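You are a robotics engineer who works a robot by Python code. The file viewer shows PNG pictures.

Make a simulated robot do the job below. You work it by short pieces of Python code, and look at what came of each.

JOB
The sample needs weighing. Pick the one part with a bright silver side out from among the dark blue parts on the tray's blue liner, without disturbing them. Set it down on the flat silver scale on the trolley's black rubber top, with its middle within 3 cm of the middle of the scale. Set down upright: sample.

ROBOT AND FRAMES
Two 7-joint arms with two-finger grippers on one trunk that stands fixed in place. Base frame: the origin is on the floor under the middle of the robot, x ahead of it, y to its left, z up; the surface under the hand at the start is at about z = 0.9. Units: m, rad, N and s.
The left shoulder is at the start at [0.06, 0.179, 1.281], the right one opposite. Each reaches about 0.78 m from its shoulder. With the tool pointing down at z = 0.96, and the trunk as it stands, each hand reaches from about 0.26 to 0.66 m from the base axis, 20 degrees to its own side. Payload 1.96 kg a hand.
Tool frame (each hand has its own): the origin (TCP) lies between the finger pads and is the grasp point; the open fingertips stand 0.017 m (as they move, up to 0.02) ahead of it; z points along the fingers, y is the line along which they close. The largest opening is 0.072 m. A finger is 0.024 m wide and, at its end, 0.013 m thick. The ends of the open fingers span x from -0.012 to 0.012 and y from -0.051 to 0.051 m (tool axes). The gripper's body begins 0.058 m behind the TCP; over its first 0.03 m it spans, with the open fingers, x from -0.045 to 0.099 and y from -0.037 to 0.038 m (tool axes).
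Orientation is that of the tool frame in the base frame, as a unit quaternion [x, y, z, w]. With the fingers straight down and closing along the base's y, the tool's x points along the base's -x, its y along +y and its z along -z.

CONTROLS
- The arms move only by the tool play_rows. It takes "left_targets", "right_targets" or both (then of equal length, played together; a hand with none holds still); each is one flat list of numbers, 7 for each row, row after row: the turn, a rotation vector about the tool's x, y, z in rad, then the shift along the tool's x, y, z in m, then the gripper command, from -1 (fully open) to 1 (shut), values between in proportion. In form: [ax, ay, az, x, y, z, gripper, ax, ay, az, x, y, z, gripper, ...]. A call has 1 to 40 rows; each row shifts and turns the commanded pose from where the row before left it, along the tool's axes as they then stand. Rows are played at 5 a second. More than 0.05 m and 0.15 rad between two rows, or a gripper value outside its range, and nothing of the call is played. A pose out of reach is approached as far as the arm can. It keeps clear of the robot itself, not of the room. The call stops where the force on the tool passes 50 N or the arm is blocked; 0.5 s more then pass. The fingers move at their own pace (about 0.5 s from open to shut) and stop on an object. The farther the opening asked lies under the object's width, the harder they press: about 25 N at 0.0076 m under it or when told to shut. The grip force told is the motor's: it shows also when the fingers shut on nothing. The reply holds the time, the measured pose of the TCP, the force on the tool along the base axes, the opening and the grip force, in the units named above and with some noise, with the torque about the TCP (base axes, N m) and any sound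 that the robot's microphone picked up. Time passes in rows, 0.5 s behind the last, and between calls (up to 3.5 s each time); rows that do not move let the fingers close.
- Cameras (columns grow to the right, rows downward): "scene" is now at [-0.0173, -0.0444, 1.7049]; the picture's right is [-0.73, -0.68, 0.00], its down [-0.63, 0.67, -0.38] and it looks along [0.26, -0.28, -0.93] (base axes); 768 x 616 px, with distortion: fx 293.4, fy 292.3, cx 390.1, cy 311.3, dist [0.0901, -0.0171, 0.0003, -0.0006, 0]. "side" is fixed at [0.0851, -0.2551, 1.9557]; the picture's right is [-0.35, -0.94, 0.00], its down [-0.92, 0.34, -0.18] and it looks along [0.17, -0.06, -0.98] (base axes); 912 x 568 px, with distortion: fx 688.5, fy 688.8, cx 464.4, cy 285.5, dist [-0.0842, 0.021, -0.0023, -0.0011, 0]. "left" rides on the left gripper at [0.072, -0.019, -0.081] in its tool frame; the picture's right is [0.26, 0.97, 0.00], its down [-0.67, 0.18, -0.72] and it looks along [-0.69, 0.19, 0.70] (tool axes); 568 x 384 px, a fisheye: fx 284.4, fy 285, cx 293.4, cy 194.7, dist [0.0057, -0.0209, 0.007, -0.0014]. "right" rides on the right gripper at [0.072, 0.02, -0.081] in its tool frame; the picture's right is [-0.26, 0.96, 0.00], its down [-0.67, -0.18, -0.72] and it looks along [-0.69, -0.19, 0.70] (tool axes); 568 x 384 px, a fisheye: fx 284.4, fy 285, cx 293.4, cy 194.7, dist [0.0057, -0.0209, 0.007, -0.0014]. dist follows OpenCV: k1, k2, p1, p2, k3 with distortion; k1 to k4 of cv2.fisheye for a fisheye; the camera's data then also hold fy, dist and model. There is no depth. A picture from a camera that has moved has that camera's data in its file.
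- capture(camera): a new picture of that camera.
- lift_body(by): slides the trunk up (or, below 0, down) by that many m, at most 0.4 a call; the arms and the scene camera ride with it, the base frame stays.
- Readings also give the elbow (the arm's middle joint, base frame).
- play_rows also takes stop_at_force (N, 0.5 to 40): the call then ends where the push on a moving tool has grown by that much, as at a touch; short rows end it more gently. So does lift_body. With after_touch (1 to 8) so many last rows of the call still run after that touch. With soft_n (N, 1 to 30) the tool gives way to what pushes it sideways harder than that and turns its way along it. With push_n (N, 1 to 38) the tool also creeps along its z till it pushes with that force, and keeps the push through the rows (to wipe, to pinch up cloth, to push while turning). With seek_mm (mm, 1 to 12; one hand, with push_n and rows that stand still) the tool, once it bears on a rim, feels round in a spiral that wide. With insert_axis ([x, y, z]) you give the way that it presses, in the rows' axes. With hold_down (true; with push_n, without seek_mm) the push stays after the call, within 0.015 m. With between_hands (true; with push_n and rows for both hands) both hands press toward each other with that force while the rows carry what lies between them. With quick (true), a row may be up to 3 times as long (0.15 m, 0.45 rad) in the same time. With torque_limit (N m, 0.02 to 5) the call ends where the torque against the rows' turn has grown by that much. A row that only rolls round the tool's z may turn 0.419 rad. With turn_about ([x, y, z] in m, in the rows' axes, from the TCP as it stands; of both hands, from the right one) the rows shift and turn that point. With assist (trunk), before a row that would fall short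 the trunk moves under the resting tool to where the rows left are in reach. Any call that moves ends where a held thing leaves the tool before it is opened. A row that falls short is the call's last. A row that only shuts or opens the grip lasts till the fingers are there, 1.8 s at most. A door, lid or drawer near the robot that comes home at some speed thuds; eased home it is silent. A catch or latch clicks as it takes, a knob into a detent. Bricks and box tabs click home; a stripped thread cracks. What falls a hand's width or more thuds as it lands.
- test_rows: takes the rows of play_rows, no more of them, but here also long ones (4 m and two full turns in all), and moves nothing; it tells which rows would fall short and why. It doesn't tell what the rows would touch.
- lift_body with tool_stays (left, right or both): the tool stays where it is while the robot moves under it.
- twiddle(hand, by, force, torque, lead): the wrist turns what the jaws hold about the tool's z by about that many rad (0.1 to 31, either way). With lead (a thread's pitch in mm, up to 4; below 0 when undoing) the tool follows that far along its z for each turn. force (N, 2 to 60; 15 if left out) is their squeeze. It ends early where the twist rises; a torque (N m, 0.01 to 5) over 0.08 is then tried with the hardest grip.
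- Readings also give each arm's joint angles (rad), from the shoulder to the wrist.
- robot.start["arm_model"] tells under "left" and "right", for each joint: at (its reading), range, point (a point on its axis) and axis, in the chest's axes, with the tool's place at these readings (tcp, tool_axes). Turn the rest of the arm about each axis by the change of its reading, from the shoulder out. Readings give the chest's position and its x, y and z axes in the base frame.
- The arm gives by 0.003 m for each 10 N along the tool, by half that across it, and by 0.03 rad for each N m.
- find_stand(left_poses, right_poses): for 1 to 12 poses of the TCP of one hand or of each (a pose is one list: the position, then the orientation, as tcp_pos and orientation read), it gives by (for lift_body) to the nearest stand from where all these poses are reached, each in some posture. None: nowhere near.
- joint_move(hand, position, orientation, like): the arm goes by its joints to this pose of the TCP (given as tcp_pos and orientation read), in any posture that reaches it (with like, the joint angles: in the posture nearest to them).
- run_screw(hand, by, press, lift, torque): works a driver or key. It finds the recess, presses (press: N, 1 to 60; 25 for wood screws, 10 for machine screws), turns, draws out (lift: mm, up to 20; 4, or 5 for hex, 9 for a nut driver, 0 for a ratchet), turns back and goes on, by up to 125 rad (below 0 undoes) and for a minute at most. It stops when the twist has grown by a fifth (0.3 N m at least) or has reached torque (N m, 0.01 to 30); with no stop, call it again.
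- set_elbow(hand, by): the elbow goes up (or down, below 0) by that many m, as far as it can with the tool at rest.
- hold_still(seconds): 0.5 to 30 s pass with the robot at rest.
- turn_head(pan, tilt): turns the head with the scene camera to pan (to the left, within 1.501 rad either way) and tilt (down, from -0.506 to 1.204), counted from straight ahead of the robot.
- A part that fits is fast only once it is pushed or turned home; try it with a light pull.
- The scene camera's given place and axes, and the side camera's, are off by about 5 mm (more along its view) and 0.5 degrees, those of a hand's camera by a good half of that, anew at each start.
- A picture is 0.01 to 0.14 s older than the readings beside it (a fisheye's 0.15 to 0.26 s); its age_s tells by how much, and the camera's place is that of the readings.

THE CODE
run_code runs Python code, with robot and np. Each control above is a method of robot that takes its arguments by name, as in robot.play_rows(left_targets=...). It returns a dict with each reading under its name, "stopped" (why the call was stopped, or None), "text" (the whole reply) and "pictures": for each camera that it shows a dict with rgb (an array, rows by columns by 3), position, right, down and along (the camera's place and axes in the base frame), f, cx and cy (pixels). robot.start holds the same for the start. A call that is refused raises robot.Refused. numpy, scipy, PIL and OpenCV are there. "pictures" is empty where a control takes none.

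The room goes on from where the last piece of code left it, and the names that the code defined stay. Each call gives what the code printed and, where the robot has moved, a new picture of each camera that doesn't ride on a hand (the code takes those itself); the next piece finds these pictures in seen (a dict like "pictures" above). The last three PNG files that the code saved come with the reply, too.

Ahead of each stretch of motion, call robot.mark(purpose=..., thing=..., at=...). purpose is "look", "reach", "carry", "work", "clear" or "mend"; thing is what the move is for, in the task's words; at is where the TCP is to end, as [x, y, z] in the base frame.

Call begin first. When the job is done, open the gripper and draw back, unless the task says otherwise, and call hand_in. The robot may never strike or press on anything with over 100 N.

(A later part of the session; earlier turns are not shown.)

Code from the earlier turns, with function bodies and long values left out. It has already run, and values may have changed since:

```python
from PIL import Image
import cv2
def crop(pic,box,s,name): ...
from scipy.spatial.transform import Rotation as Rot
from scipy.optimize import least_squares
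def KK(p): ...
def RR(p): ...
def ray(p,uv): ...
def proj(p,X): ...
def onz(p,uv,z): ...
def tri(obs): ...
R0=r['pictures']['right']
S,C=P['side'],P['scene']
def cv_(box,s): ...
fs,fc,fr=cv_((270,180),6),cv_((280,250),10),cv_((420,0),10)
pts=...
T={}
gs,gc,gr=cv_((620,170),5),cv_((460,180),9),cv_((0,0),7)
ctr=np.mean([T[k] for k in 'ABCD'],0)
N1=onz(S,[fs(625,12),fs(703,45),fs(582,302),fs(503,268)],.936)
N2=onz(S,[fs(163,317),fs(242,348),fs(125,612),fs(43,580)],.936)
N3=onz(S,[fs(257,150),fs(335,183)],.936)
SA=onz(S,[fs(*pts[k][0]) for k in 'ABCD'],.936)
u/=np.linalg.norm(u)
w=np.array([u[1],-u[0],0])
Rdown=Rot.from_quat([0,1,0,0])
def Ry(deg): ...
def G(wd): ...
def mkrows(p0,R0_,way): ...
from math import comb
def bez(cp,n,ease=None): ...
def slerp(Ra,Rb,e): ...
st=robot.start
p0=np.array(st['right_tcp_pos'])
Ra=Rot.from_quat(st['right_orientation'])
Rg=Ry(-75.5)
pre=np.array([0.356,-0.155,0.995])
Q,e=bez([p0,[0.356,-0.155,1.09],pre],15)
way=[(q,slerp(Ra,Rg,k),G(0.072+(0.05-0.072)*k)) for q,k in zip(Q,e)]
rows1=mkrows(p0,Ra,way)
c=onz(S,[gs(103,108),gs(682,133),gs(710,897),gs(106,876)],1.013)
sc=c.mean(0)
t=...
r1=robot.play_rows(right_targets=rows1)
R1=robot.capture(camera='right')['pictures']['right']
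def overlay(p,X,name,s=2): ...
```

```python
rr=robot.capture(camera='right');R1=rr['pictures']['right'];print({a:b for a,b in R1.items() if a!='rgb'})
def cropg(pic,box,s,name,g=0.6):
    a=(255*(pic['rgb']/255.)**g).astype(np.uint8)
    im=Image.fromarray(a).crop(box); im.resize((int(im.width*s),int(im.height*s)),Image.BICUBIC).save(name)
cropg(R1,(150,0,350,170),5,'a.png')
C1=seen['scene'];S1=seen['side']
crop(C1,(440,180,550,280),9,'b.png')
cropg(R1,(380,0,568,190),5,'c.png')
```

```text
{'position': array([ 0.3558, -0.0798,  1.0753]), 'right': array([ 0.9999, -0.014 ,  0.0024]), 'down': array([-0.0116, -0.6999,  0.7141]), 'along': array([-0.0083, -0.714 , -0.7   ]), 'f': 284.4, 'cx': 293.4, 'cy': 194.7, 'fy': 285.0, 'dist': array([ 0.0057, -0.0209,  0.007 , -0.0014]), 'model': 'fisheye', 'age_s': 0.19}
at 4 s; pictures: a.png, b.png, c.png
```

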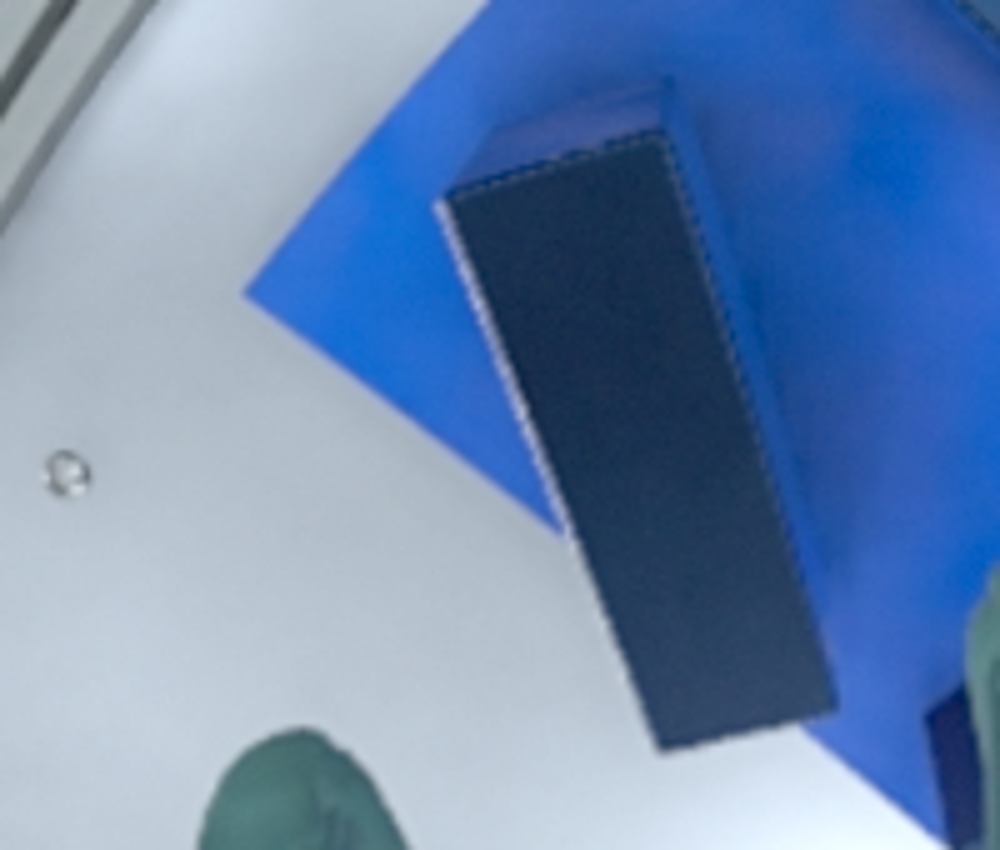

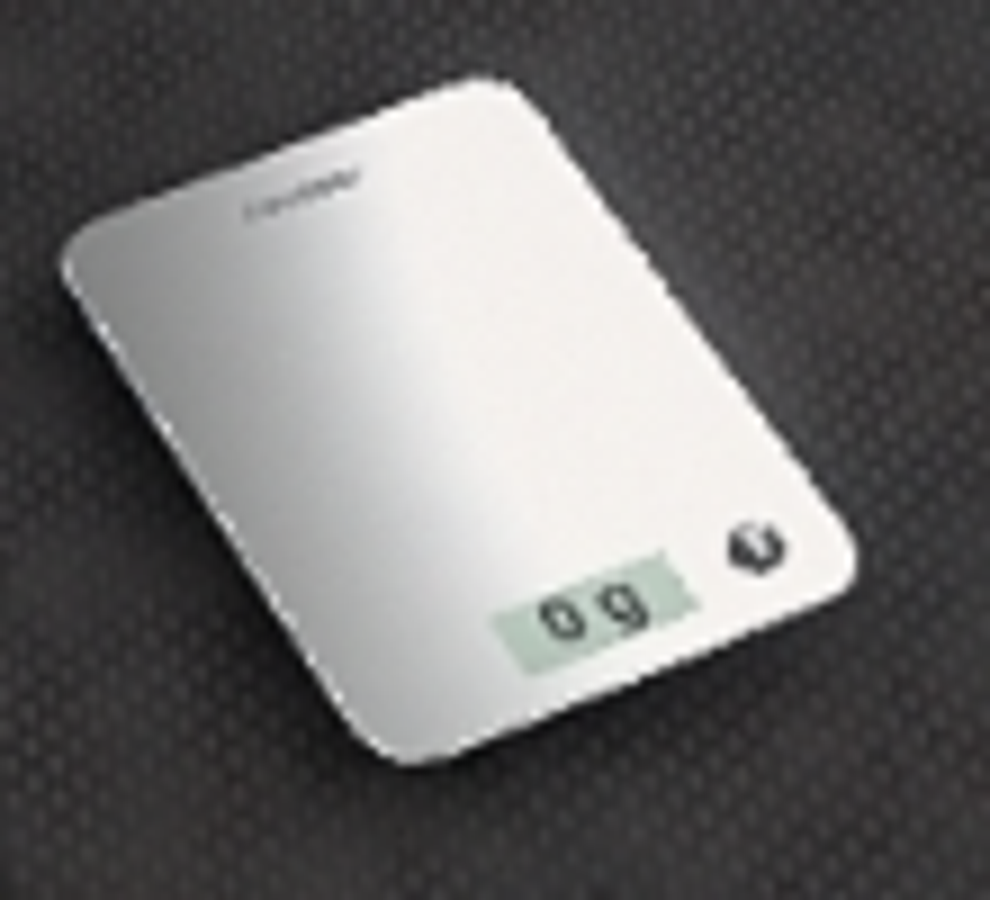

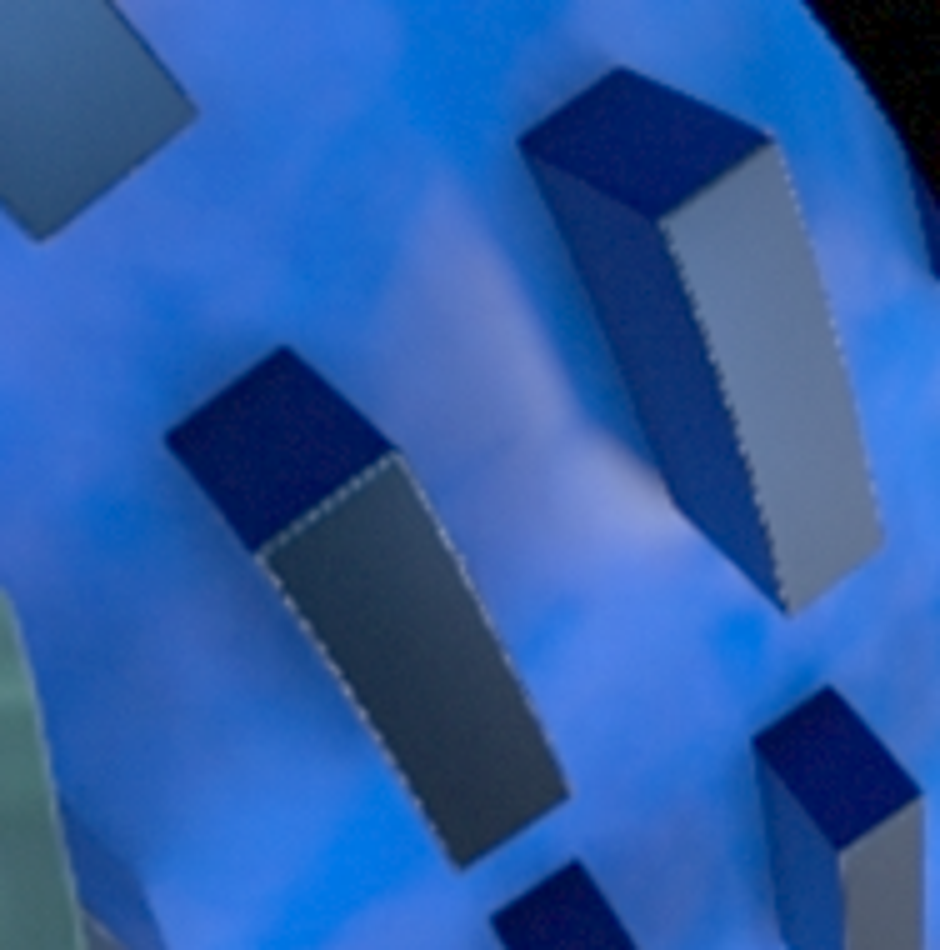

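```python
h1=cv_((150,0),5);h2=cv_((380,0),5);gc1=cv_((440,180),9)
OBS=[]
for k,(a,b,c) in pts.items():
    OBS+=[(k,'side',S,fs(*a)),(k,'scene',C,fc(*b)),(k,'right',R0,fr(*c))]
for k,a in {'A':(838,711),'B':(660,755),'C':(436,199),'D':(664,129),"C'":(495,130),'liner':(243,293),'rivet':(66,474)}.items(): OBS.append((k,'right',R1,h1(*a)))
OBS+=[('rivet','side',S,fs(592,836)),('rivet','scene',C,fc(665,754))]
OBS+=[('n2a','side',S,fs(163,317)),('n2a','right',R1,h2(200,112)),('n2a','scene',C,fc(120,490)),
      ('n2b','side',S,fs(242,348)),('n2b','right',R1,h2(40,242)),('n2b','right',R0,fr(688,828)),
      ('n3a','side',S,fs(257,150)),('n3a','right',R1,h2(398,452)),
      ('n3c','side',S,fs(358,220)),('n3c','right',R1,h2(163,437)),('n3c','scene',C,fc(250,386)),
      ('n1c','side',S,fs(600,333)),('n1c','scene',C,fc(492,388)),('n1c','right',R0,fr(118,686))]
OBS+=[('sT','side',S,gs(603,806)),('sT','scene',C,gc(576,547))]
for i,(a,b) in enumerate([((302,751),(307,614)),((516,760),(483,551)),((516,847),(520,609)),((302,839),(343,679))]):
    OBS+=[(f's{i}','side',S,gs(*a)),(f's{i}','scene',C,gc(*b))]
OBS+=[('sfl','side',S,gs(120,125)),('sfl','right',R0,gr(835,700)),('sfl','scene',C1,gc1(63,245)),
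      ('sfr','side',S,gs(666,148)),('sfr','right',R0,gr(238,733)),('sfr','scene',C1,gc1(492,77)),
      ('snl','side',S,gs(123,860)),('snl','scene',C1,gc1(403,766)),('snr','side',S,gs(690,880)),('snr','scene',C1,gc1(855,578))]
def corr(p,d):
    q=dict(p);M=RR(p);q['position']=p['position']+M@d[:3];M=M@Rot.from_rotvec(d[3:]).as_matrix()
    q['right'],q['down'],q['along']=M.T;return q
def BA(OBS):
    names=sorted({o[0] for o in OBS});cams=['side','scene','right']
    X0=np.array([tri([(o[2],o[3]) for o in OBS if o[0]==n])[0] for n in names])
    sig=np.array([[.004,.004,.007,.007,.007,.007]]*2+[[.0025,.0025,.004,.004,.004,.004]])
    def res(x):
        D=x[:18].reshape(3,6);X=dict(zip(names,x[18:].reshape(-1,3)));o=[(D/sig).ravel()]
        for n,cn,p,uv in OBS: o.append((proj(corr(p,D[cams.index(cn)]),X[n])[0]-uv)/(0.8 if cn=='right' else 0.5))
        for grp in (['A','B','C','D','n2a','n2b','n3a'],["B'","C'",'liner','n3c','n1c'],[n for n in names if n[0]=='s']):
            z=np.array([X[n][2] for n in grp]);o.append((z-z.mean())/.0007)
        return np.concatenate(o)
    s=least_squares(res,np.r_[np.zeros(18),X0.ravel()],x_scale=0.001)
    cov=np.linalg.inv(s.jac.T@s.jac);sd=np.sqrt(np.diag(cov))[18:].reshape(-1,3)
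    print('cost',2*s.cost,len(s.fun)-len(s.x));print(s.x[:18].reshape(3,6))
    X=dict(zip(names,s.x[18:].reshape(-1,3)))
    for n,d in zip(names,sd): print(n,X[n],d)
    return X,dict(zip(cams,s.x[:18].reshape(3,6)))
X,D=BA(OBS)
ctr=np.mean([X[k] for k in 'ABCD'],0);u=X['C']+X['D']-X['A']-X['B'];print(ctr,np.degrees(np.arctan2(u[1],u[0]))-180)
zs=X['sT'][2];sc=np.mean([X[k] for k in ('sfl','sfr','snl','snr')],0);print(sc)
print(rr.get('right_tcp_pos'))
```

```text
cost 43.44541213019319 83
[[-0.0016  0.0017  0.0019 -0.0057 -0.0032 -0.0021]
 [-0.0017  0.0029  0.0005 -0.0082 -0.0008 -0.0029]
 [ 0.0039  0.0008 -0.0009  0.0009  0.0039  0.0004]]
A [ 0.3739 -0.1804  0.9328] [0.001  0.001  0.0031]
B [ 0.3516 -0.1857  0.9336] [0.001  0.001  0.0031]
B' [ 0.3514 -0.1856  0.8985] [0.0011 0.0011 0.0033]
C [ 0.3321 -0.1149  0.9334] [0.0011 0.0011 0.0031]
C' [ 0.3327 -0.1148  0.8982] [0.0011 0.0011 0.0032]
D [ 0.3546 -0.1089  0.933 ] [0.0011 0.0011 0.0031]
liner [ 0.298  -0.1339  0.8982] [0.0012 0.0012 0.0032]
n1c [ 0.3913 -0.2037  0.8984] [0.0011 0.0011 0.0033]
n2a [ 0.4243 -0.1018  0.9333] [0.001  0.0011 0.0032]
n2b [ 0.4087 -0.1185  0.9333] [0.001  0.0011 0.0031]
n3a [ 0.4584 -0.1382  0.9334] [0.0011 0.001  0.0031]
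n3c [ 0.4429 -0.1542  0.8987] [0.001  0.001  0.0033]
rivet [ 0.2659 -0.1579  0.8976] [0.0013 0.0012 0.0033]
s0 [ 0.0945 -0.5735  1.0122] [0.0021 0.0036 0.0052]
s1 [ 0.0705 -0.6291  1.012 ] [0.0023 0.0041 0.0052]
s2 [ 0.0487 -0.6192  1.0121] [0.0024 0.004  0.0052]
s3 [ 0.0722 -0.5635  1.0121] [0.0022 0.0036 0.0052]
sT [ 0.0501 -0.6473  1.0122] [0.0024 0.0043 0.0052]
sfl [ 0.2789 -0.596   1.0121] [0.0017 0.0035 0.0052]
sfr [ 0.2178 -0.7435  1.012 ] [0.002  0.0049 0.0051]
snl [ 0.0836 -0.5146  1.0121] [0.0021 0.0032 0.0052]
snr [ 0.0225 -0.6614  1.0119] [0.0026 0.0044 0.0052]
[ 0.3531 -0.1475  0.9332] -74.78988247030148
[ 0.1507 -0.6289  1.012 ]
None
at 4 s; pictures: none, as the robot has not moved
```

```python
p1=np.array(r1['right_tcp_pos']);Ra=Rot.from_quat(r1['right_orientation'])
Rg=Ry(-74.8);gp=np.array([0.353,-0.1478,0.924])
Q,e=bez([p1,[gp[0],gp[1],0.975],gp],7)
way=[(q,slerp(Ra,Rg,k),G(0.05)) for q,k in zip(Q,e)]+[(gp,Rg,1.0)]
robot.mark(purpose='reach',thing='sample (the part with a bright silver side)',at=[float(x) for x in gp])
r2=robot.play_rows(right_targets=mkrows(p1,Ra,way));print(r2['text'])
R2=robot.capture(camera='right')['pictures']['right']
overlay(corr(R2,D['right']),[X[k] for k in ['A','B','C','D','liner','rivet','n3a','n3c','n1c']],'a.png')
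```

```text
rows 8 max turn 0.0026247832071372096 max shift 0.015215295623613493
clock: 6.8
left_tcp_pos: [0.4611, -0.0485, 1.2734]
left_orientation: [-0.001, 1.0, 0.001, -0.001]
left_ft_force: [0.2, -0.1, -0.3]
left_torque: [-0.02, -0.01, 0.04]
left_width: 0.0719
left_finger_force: 0.0
left_joint angles: [0.264, 0.813, 1.293, 1.382, 2.365, -1.503, -2.161]
left_elbow: [0.2638, 0.1999, 1.4596]
right_tcp_pos: [0.3544, -0.1485, 0.9248]
right_orientation: [0.61, 0.793, -0.002, 0.001]
right_ft_force: [0.1, -0.1, 0.6]
right_torque: [0.02, -0.01, -0.04]
right_width: 0.024
right_finger_force: 25.1
right_joint angles: [-0.093, 0.894, 0.012, 2.161, -0.147, 0.087, 1.555]
right_elbow: [0.2892, -0.1584, 1.4244]
right joints allow a turn about the tool's z of: [2.793, -5.585]
trunk travel left (down, up): [-0.826, 0.164]
chest position: [0.0024, -0.0006, 1.2808]
chest axes: [[1.0, 0.0, -0.0022], [0.0, 1.0, 0.0003], [0.0022, -0.0003, 1.0]]
head pan, tilt: [-0.819, 1.18]
at 7 s; pictures: scene, side, a.png
```

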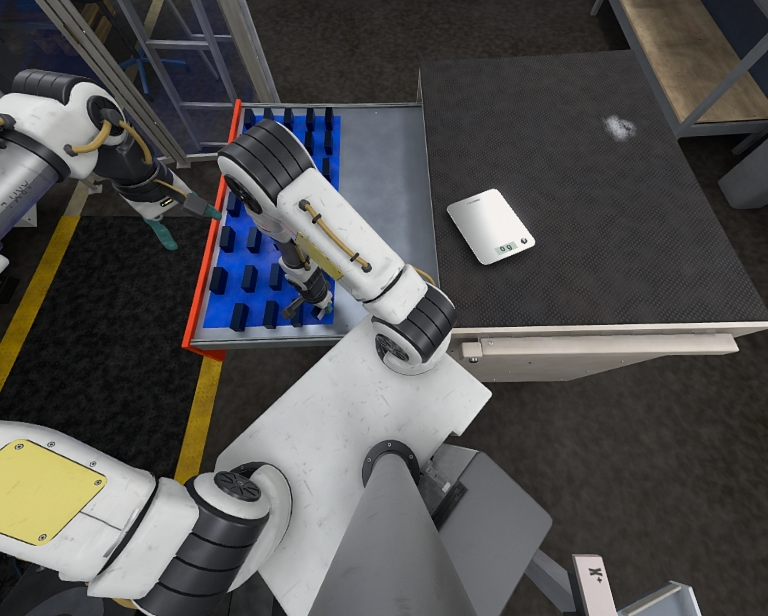

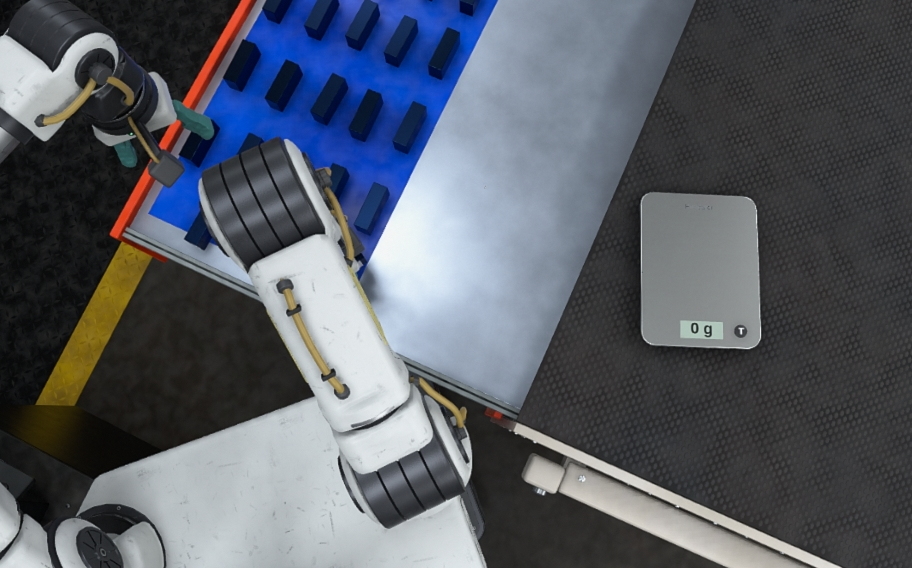

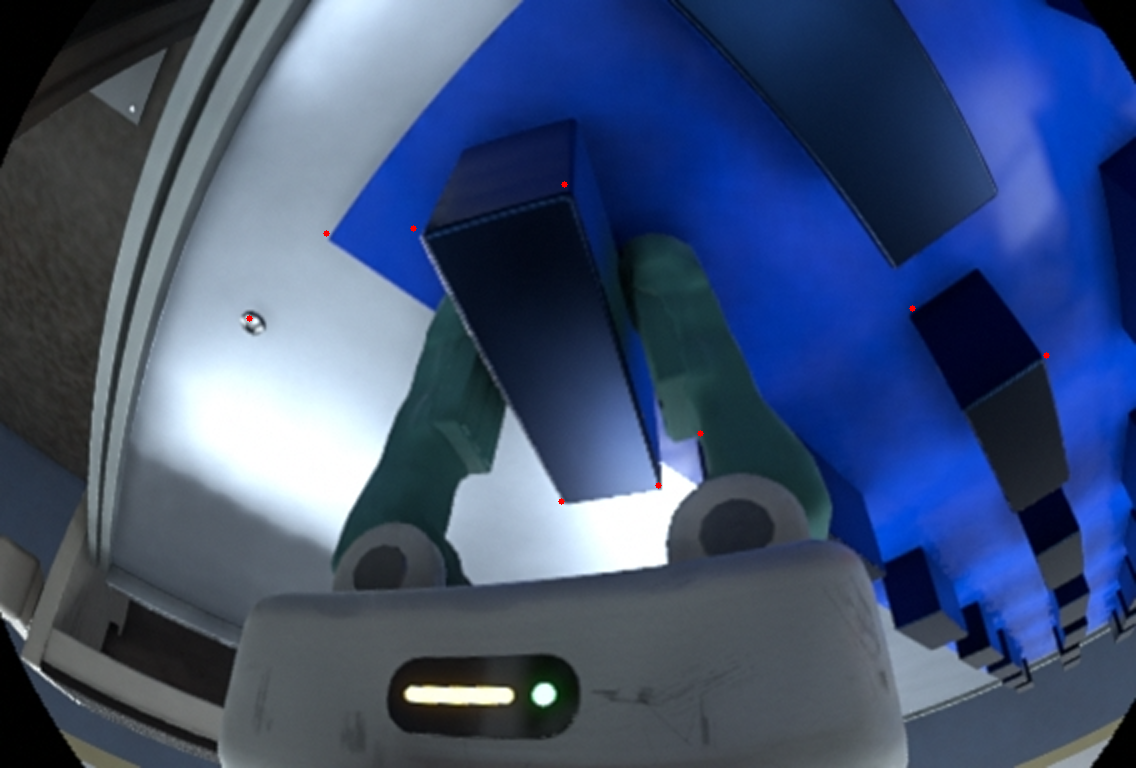

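```python
p2=np.array(r2['right_tcp_pos']);Ra=Rot.from_quat(r2['right_orientation'])
ab=np.array([0.151,-0.629,1.058])
Q,e=bez([p2,[p2[0],p2[1],1.11],[0.33,-0.30,1.12],[ab[0],ab[1],1.15],ab],22)
print(np.c_[Q,(Q[:,0]+Q[:,1]+0.268)/1.414])
rows3=mkrows(p2,Ra,[(q,Ra,1.0) for q in Q])
print(robot.test_rows(right_targets=rows3)['text'])
```

```text
[[ 0.3544 -0.1485  0.9287  0.3351]
 [ 0.3543 -0.1489  0.9398  0.3348]
 [ 0.354  -0.1505  0.9575  0.3334]
 [ 0.3531 -0.1551  0.9805  0.3295]
 [ 0.3506 -0.165   1.0072  0.3208]
 [ 0.3457 -0.1829  1.0344  0.3047]
 [ 0.3375 -0.2092  1.0584  0.2803]
 [ 0.3263 -0.2419  1.0775  0.2492]
 [ 0.3127 -0.2787  1.0917  0.2136]
 [ 0.2974 -0.3177  1.1021  0.1752]
 [ 0.2808 -0.3577  1.1092  0.1351]
 [ 0.2634 -0.3977  1.1138  0.0945]
 [ 0.2457 -0.4371  1.1161  0.0542]
 [ 0.2282 -0.4749  1.1163  0.015 ]
 [ 0.2111 -0.5106  1.1145 -0.0222]
 [ 0.1951 -0.5433  1.1106 -0.0567]
 [ 0.1806 -0.5723  1.1046 -0.0875]
 [ 0.1681 -0.5966  1.0962 -0.1135]
 [ 0.1585 -0.615   1.0852 -0.1333]
 [ 0.1528 -0.6256  1.0724 -0.1448]
 [ 0.1511 -0.6288  1.0619 -0.1483]
 [ 0.151  -0.629   1.058  -0.1485]]
rows 22 max turn 0.0 max shift 0.04390845188696871
every row is in reach
at 7 s; pictures: scene, side
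```

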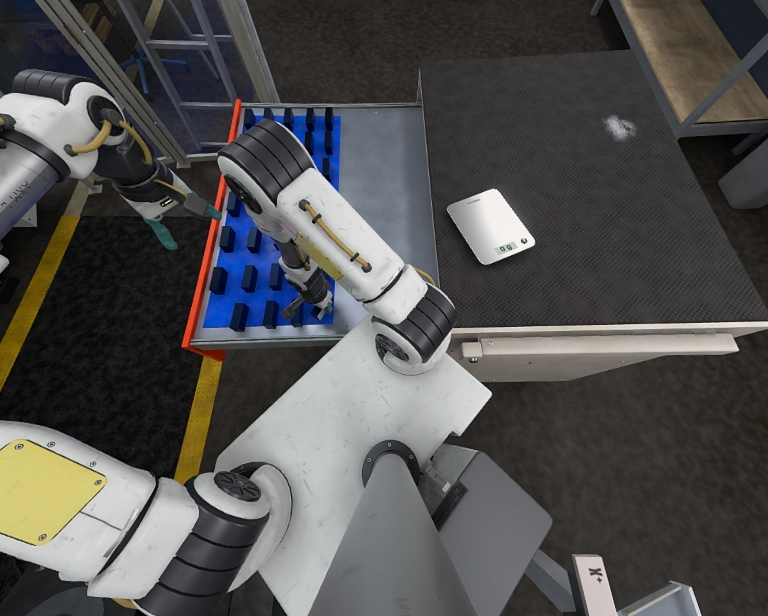

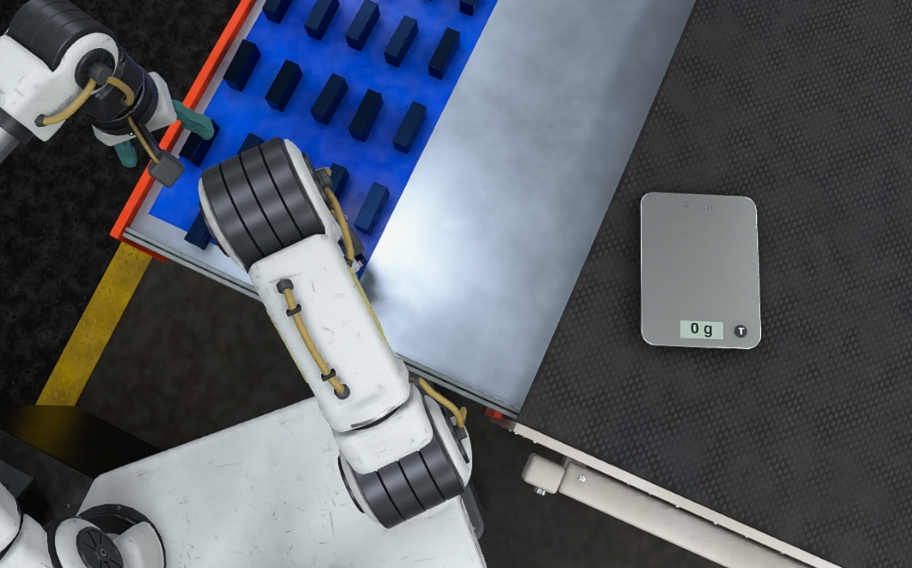

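```python
robot.mark(purpose='carry',thing='sample',at=[float(x) for x in ab])
r3=robot.play_rows(right_targets=rows3);print(r3['text'])
R3=robot.capture(camera='right')['pictures']['right']
overlay(corr(R3,D['right']),[X[k] for k in X if k[0]=='s']+[sc],'a.png')
```

```text
clock: 9.3
left_tcp_pos: [0.4634, -0.0471, 1.2728]
left_orientation: [-0.001, 1.0, 0.001, -0.001]
left_ft_force: [0.1, -0.3, -0.1]
left_torque: [0.0, 0.0, -0.03]
left_width: 0.0719
left_finger_force: 0.1
left_joint angles: [0.262, 0.817, 1.292, 1.379, 2.363, -1.504, -2.162]
left_elbow: [0.2641, 0.199, 1.4602]
right_tcp_pos: [0.3096, -0.2887, 1.0944]
right_orientation: [0.609, 0.793, -0.001, 0.0]
right_ft_force: [-0.4, -0.4, -0.1]
right_torque: [0.0, 0.04, -0.01]
right_width: 0.0
right_finger_force: 24.0
right_joint angles: [0.555, 0.199, 0.143, 2.433, -0.061, 0.511, 0.948]
right_elbow: [0.1362, -0.2186, 1.5395]
right joints allow a turn about the tool's z of: [2.967, -4.712]
trunk travel left (down, up): [-0.826, 0.164]
chest position: [0.0021, -0.0009, 1.2811]
chest axes: [[1.0, 0.0, -0.002], [0.0, 1.0, 0.0005], [0.002, -0.0005, 1.0]]
head pan, tilt: [-0.819, 1.18]
heard: thud
stopped in row 10 (right hand): the held thing left the tool; the commanded pose is now the measured one
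at 9 s; pictures: scene, side, a.png
```

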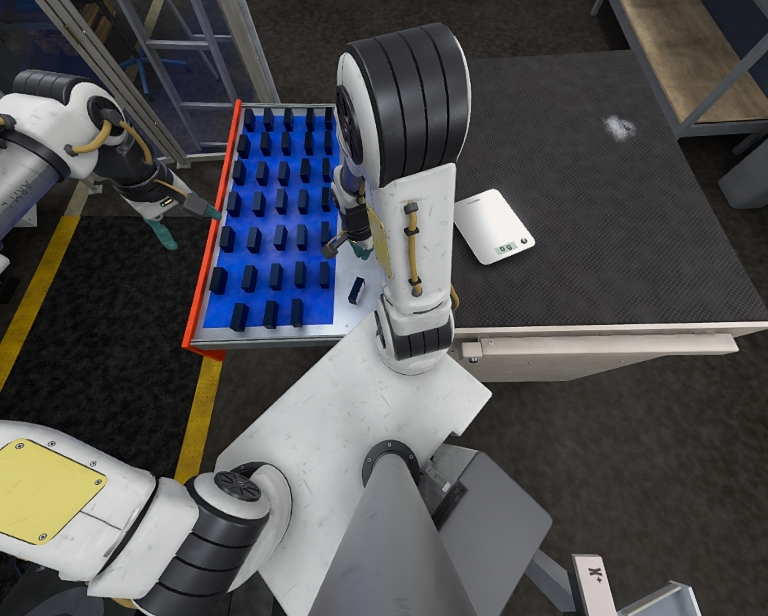

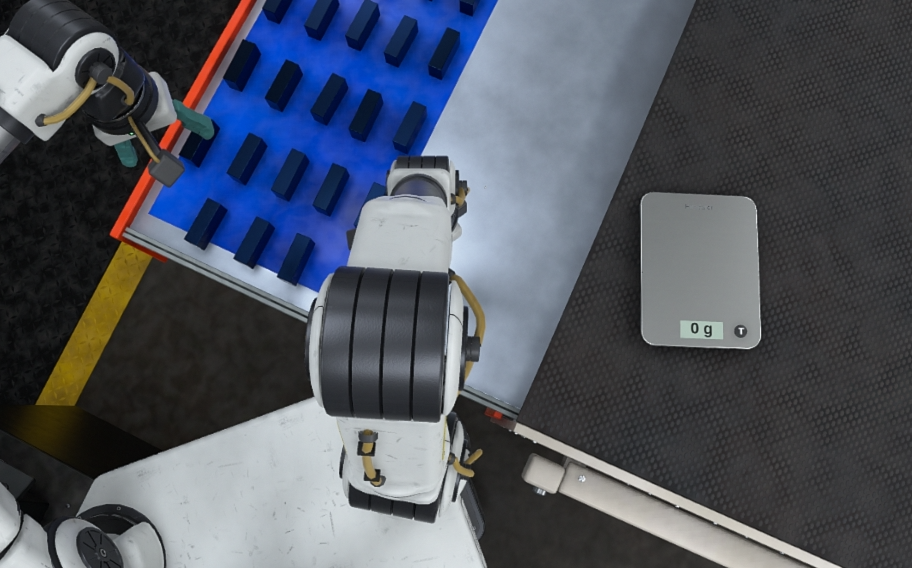

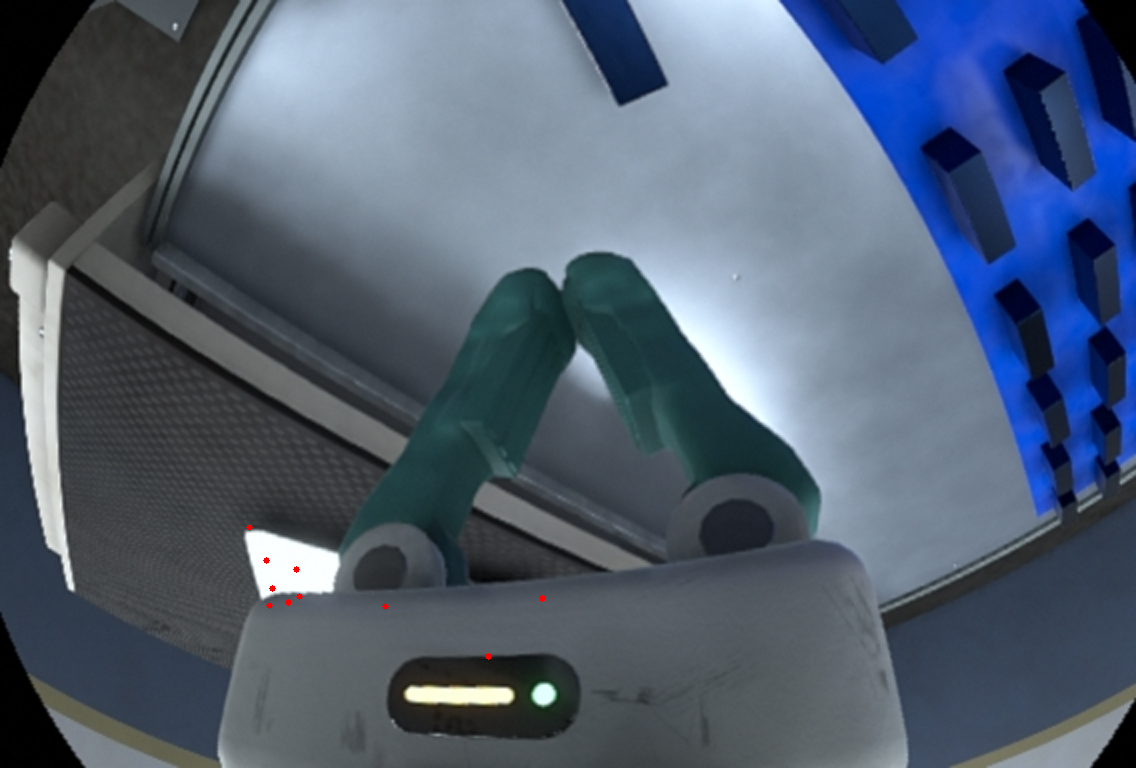

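```python
C3=robot.capture(camera='scene')['pictures']['scene'];R3=robot.capture(camera='right')['pictures']['right'];S3=seen['side']
cropg(C3,(310,255,390,335),12,'a.png',0.7)
cropg(R3,(250,0,370,80),8,'b.png',0.7)
a=np.hstack([C['rgb'][90:350,190:390],C3['rgb'][90:350,190:390]])
Image.fromarray(a).resize((1400,910),Image.BICUBIC).save('c.png')
```

```text
at 9 s; pictures: a.png, b.png, c.png
```

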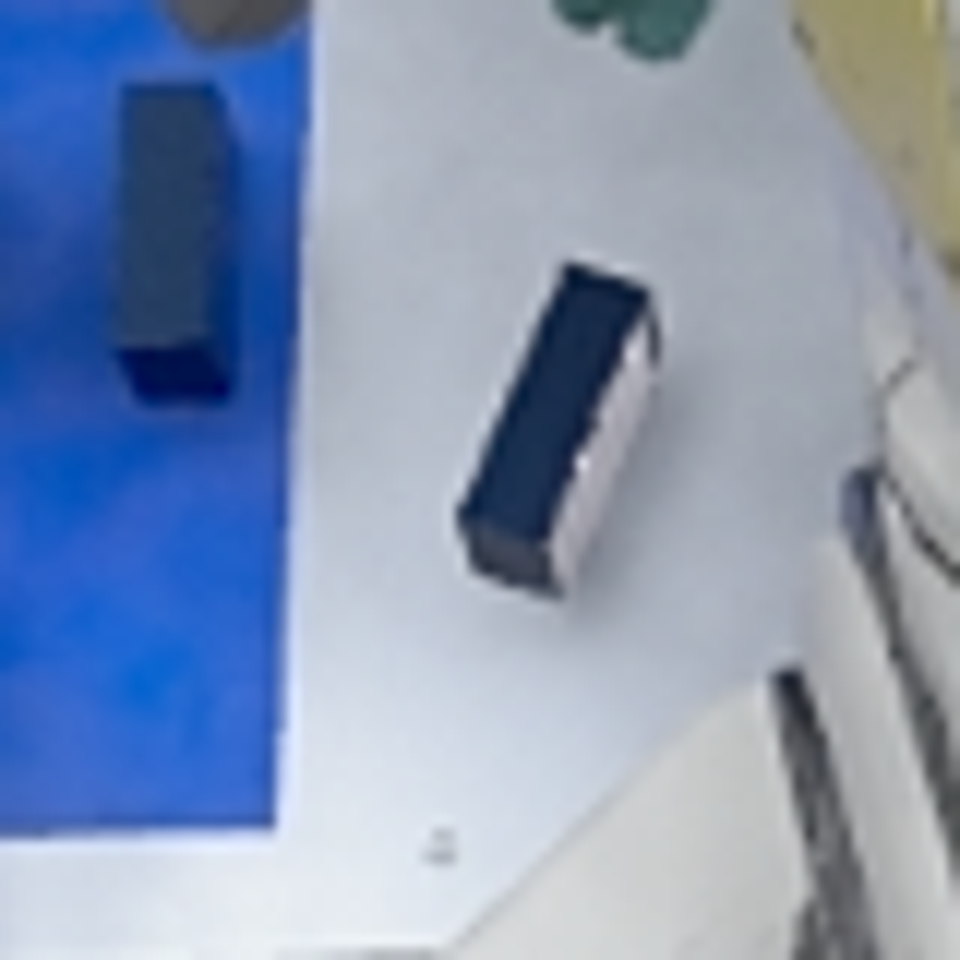

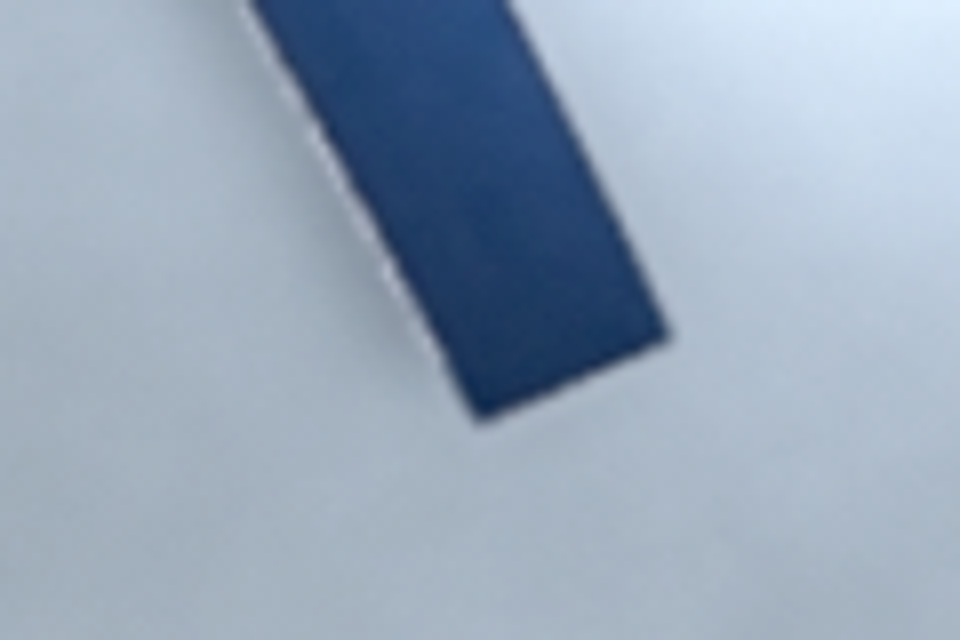

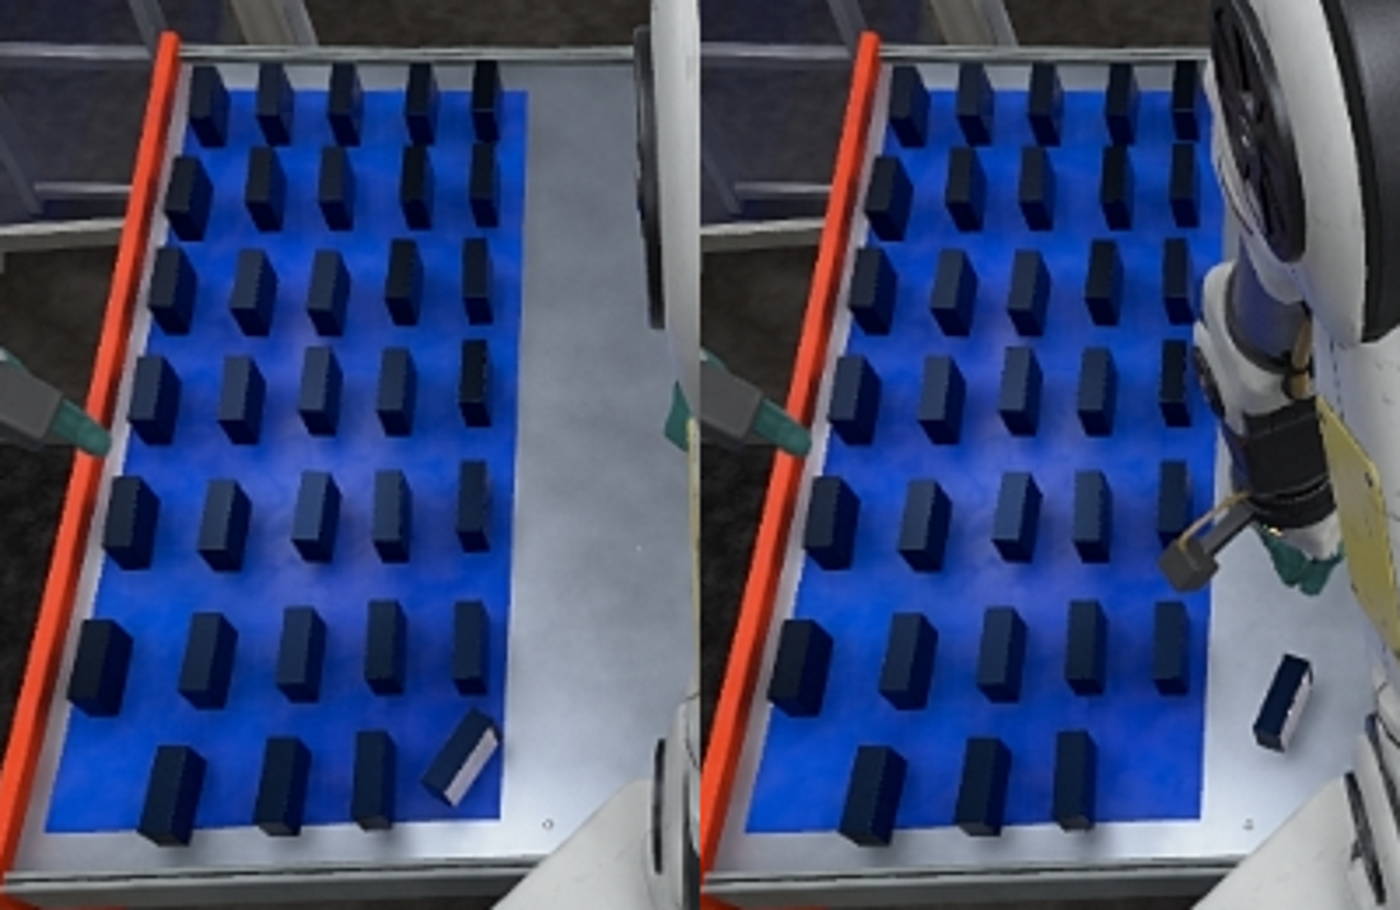

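```python
k1=cv_((310,255),12);k2=cv_((250,0),8)
Cc=corr(C3,D['scene']);Rc=corr(R3,D['right'])
print(tri([(Cc,k1(566,258)),(Rc,k2(673,338))]),tri([(Cc,k1(648,287)),(Rc,k2(478,428))]))
c=onz(Cc,[k1(566,258),k1(648,287),k1(546,542),k1(456,514)],0.9335);print(c,c.mean(0),np.linalg.norm(c-np.roll(c,1,0),axis=1))
u=c[0]+c[1]-c[2]-c[3];print(np.degrees(np.arctan2(u[1],u[0])))
c2=onz(Rc,[k2(673,338),k2(478,428),k2(247,2),k2(508,2)],0.9335);print(c2,np.linalg.norm(c2[0]-c2[1]))
for a,b in ((0,3),(1,2)):
    u=c2[a]-c2[b];print(np.degrees(np.arctan2(u[1],u[0])))
u/=np.linalg.norm(u);print((c2[0]+c2[1])/2-u*0.0368)
# heights from the two close hand views
R1c,R2c=corr(R1,D['right']),corr(R2,D['right'])
f2=cv_((0,0),2)
print('liner',tri([(R1c,h1(243,293)),(R2c,f2(329,239))]))
print('rivet',tri([(R1c,h1(66,474)),(R2c,f2(253,323))]))
print('n2a',tri([(R1c,h2(200,112)),(R2c,f2(998,194))]))
print('n2b',tri([(R1c,h2(40,242)),(R2c,f2(897,267))]))
cropg(R2,(150,40,430,300),4,'a.png',0.6)
cropg(R3,(150,100,430,300),4,'b.png',0.6)
```

```text
(array([ 0.3476, -0.2822,  0.9245]), [array([-0.2,  0.2]), array([-0.2,  1. ])]) (array([ 0.3265, -0.2917,  0.9258]), [array([ 0.1, -0.2]), array([ 0. , -0.7])])
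[[ 0.3434 -0.2804  0.9335]
 [ 0.323  -0.2886  0.9335]
 [ 0.2917 -0.2232  0.9335]
 [ 0.3126 -0.2136  0.9335]] [ 0.3177 -0.2514  0.9335] [0.0735 0.022  0.0724 0.023 ]
-64.87127232432145
[[ 0.3465 -0.2788  0.9335]
 [ 0.326  -0.29    0.9335]
 [ 0.3021 -0.2422  0.9335]
 [ 0.3281 -0.2421  0.9335]] 0.023274586823119524
-63.39503826525755
-63.42842589510426
[ 0.3198 -0.2515  0.9335]
liner (array([ 0.2999, -0.1329,  0.902 ]), [array([1. , 0.5]), array([-1.5, -0.7])])
rivet (array([ 0.2678, -0.157 ,  0.9002]), [array([1.1, 0.6]), array([-1.5, -0.8])])
n2a (array([ 0.4227, -0.1021,  0.9358]), [array([-0.9,  1.2]), array([ 1.7, -1.7])])
n2b (array([ 0.4073, -0.1181,  0.9363]), [array([-0.5,  0.4]), array([ 0.9, -0.6])])
at 9 s; pictures: a.png, b.png
```

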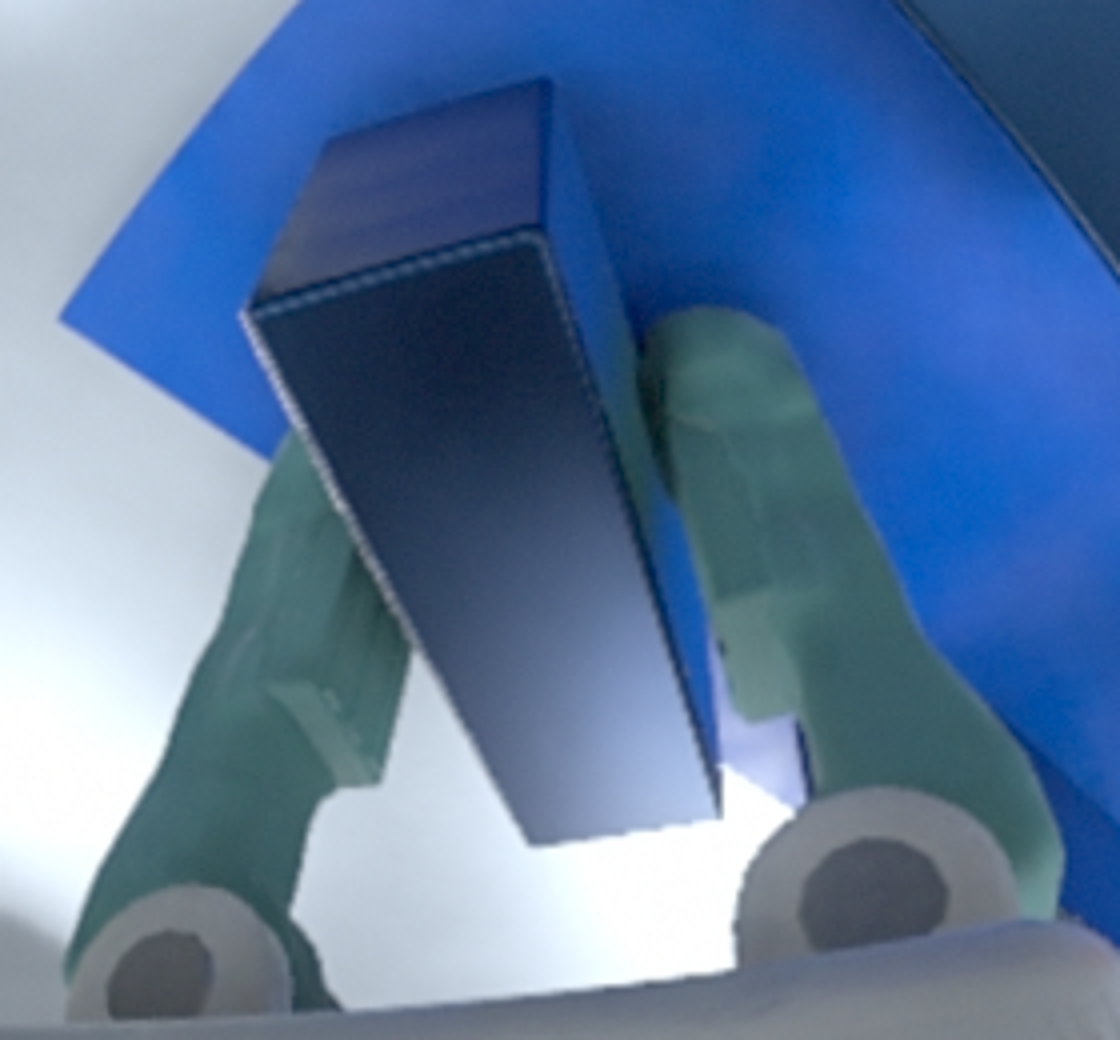

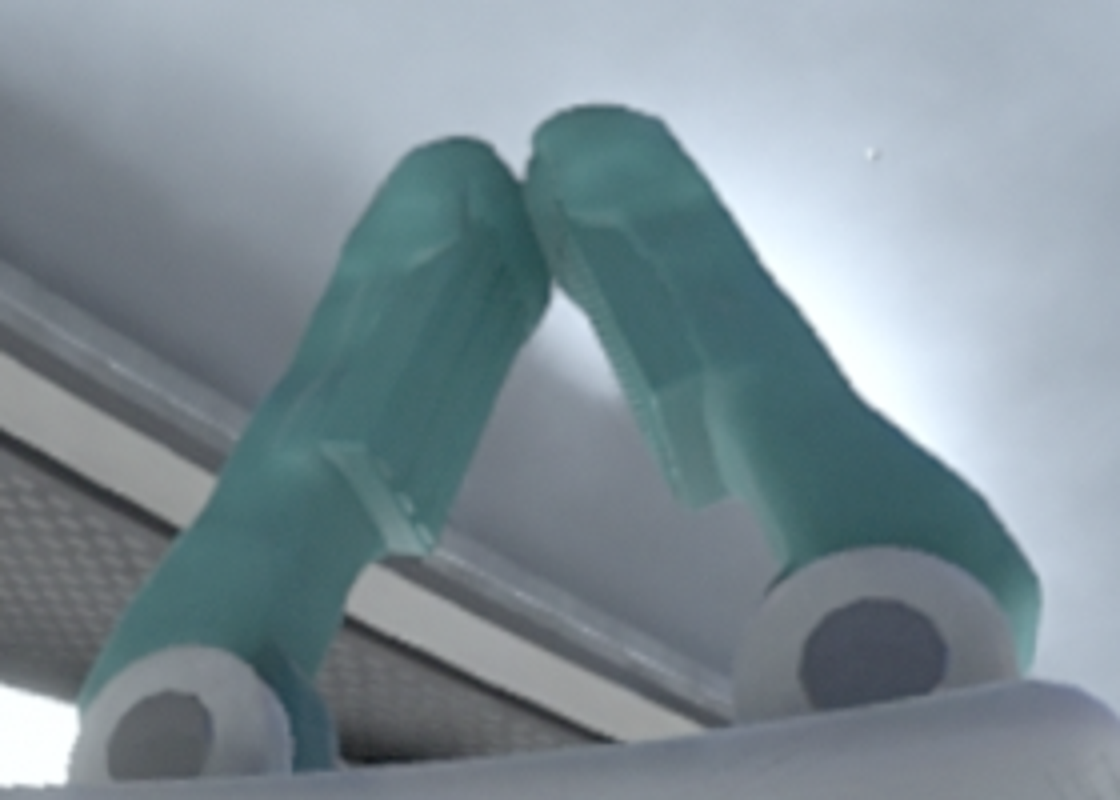

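```python
p3=np.array(r3['right_tcp_pos']);Ra=Rot.from_quat(r3['right_orientation'])
Rg=Ry(-63.6);gp=np.array([0.3193,-0.2513,0.9235])
Q,e=bez([p3,[gp[0],gp[1],1.04],[gp[0],gp[1],1.0],gp],11)
way=[(q,slerp(Ra,Rg,min(1,k*1.4)),G(0.052)) for q,k in zip(Q,e)]
robot.mark(purpose='mend',thing='sample (dropped on the tray)',at=[float(x) for x in gp])
r4=robot.play_rows(right_targets=mkrows(p3,Ra,way));print(r4['text'])
R4=robot.capture(camera='right')['pictures']['right']
cropg(R4,(150,40,430,300),4,'a.png',0.7)
```

```text
rows 11 max turn 0.03803596185471277 max shift 0.02432449731332829
clock: 11.8
left_tcp_pos: [0.4629, -0.0473, 1.2731]
left_orientation: [-0.001, 1.0, 0.001, -0.001]
left_ft_force: [0.4, 0.4, -0.3]
left_torque: [0.0, -0.01, -0.02]
left_width: 0.0719
left_finger_force: 0.0
left_joint angles: [0.264, 0.813, 1.293, 1.384, 2.365, -1.503, -2.161]
left_elbow: [0.2638, 0.1989, 1.4608]
right_tcp_pos: [0.3187, -0.251, 0.9234]
right_orientation: [0.527, 0.85, -0.002, -0.002]
right_ft_force: [0.5, -0.4, 0.1]
right_torque: [0.01, -0.01, 0.0]
right_width: 0.0519
right_finger_force: 0.0
right_joint angles: [0.269, 0.887, -0.002, 2.251, -0.211, 0.007, 1.049]
right_elbow: [0.281, -0.2408, 1.4226]
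right joints allow a turn about the tool's z of: [4.887, -6.283]
trunk travel left (down, up): [-0.826, 0.164]
chest position: [0.0023, -0.0011, 1.2811]
chest axes: [[1.0, 0.0, -0.0021], [0.0, 1.0, 0.0007], [0.0021, -0.0007, 1.0]]
head pan, tilt: [-0.819, 1.18]
at 12 s; pictures: scene, side, a.png
```

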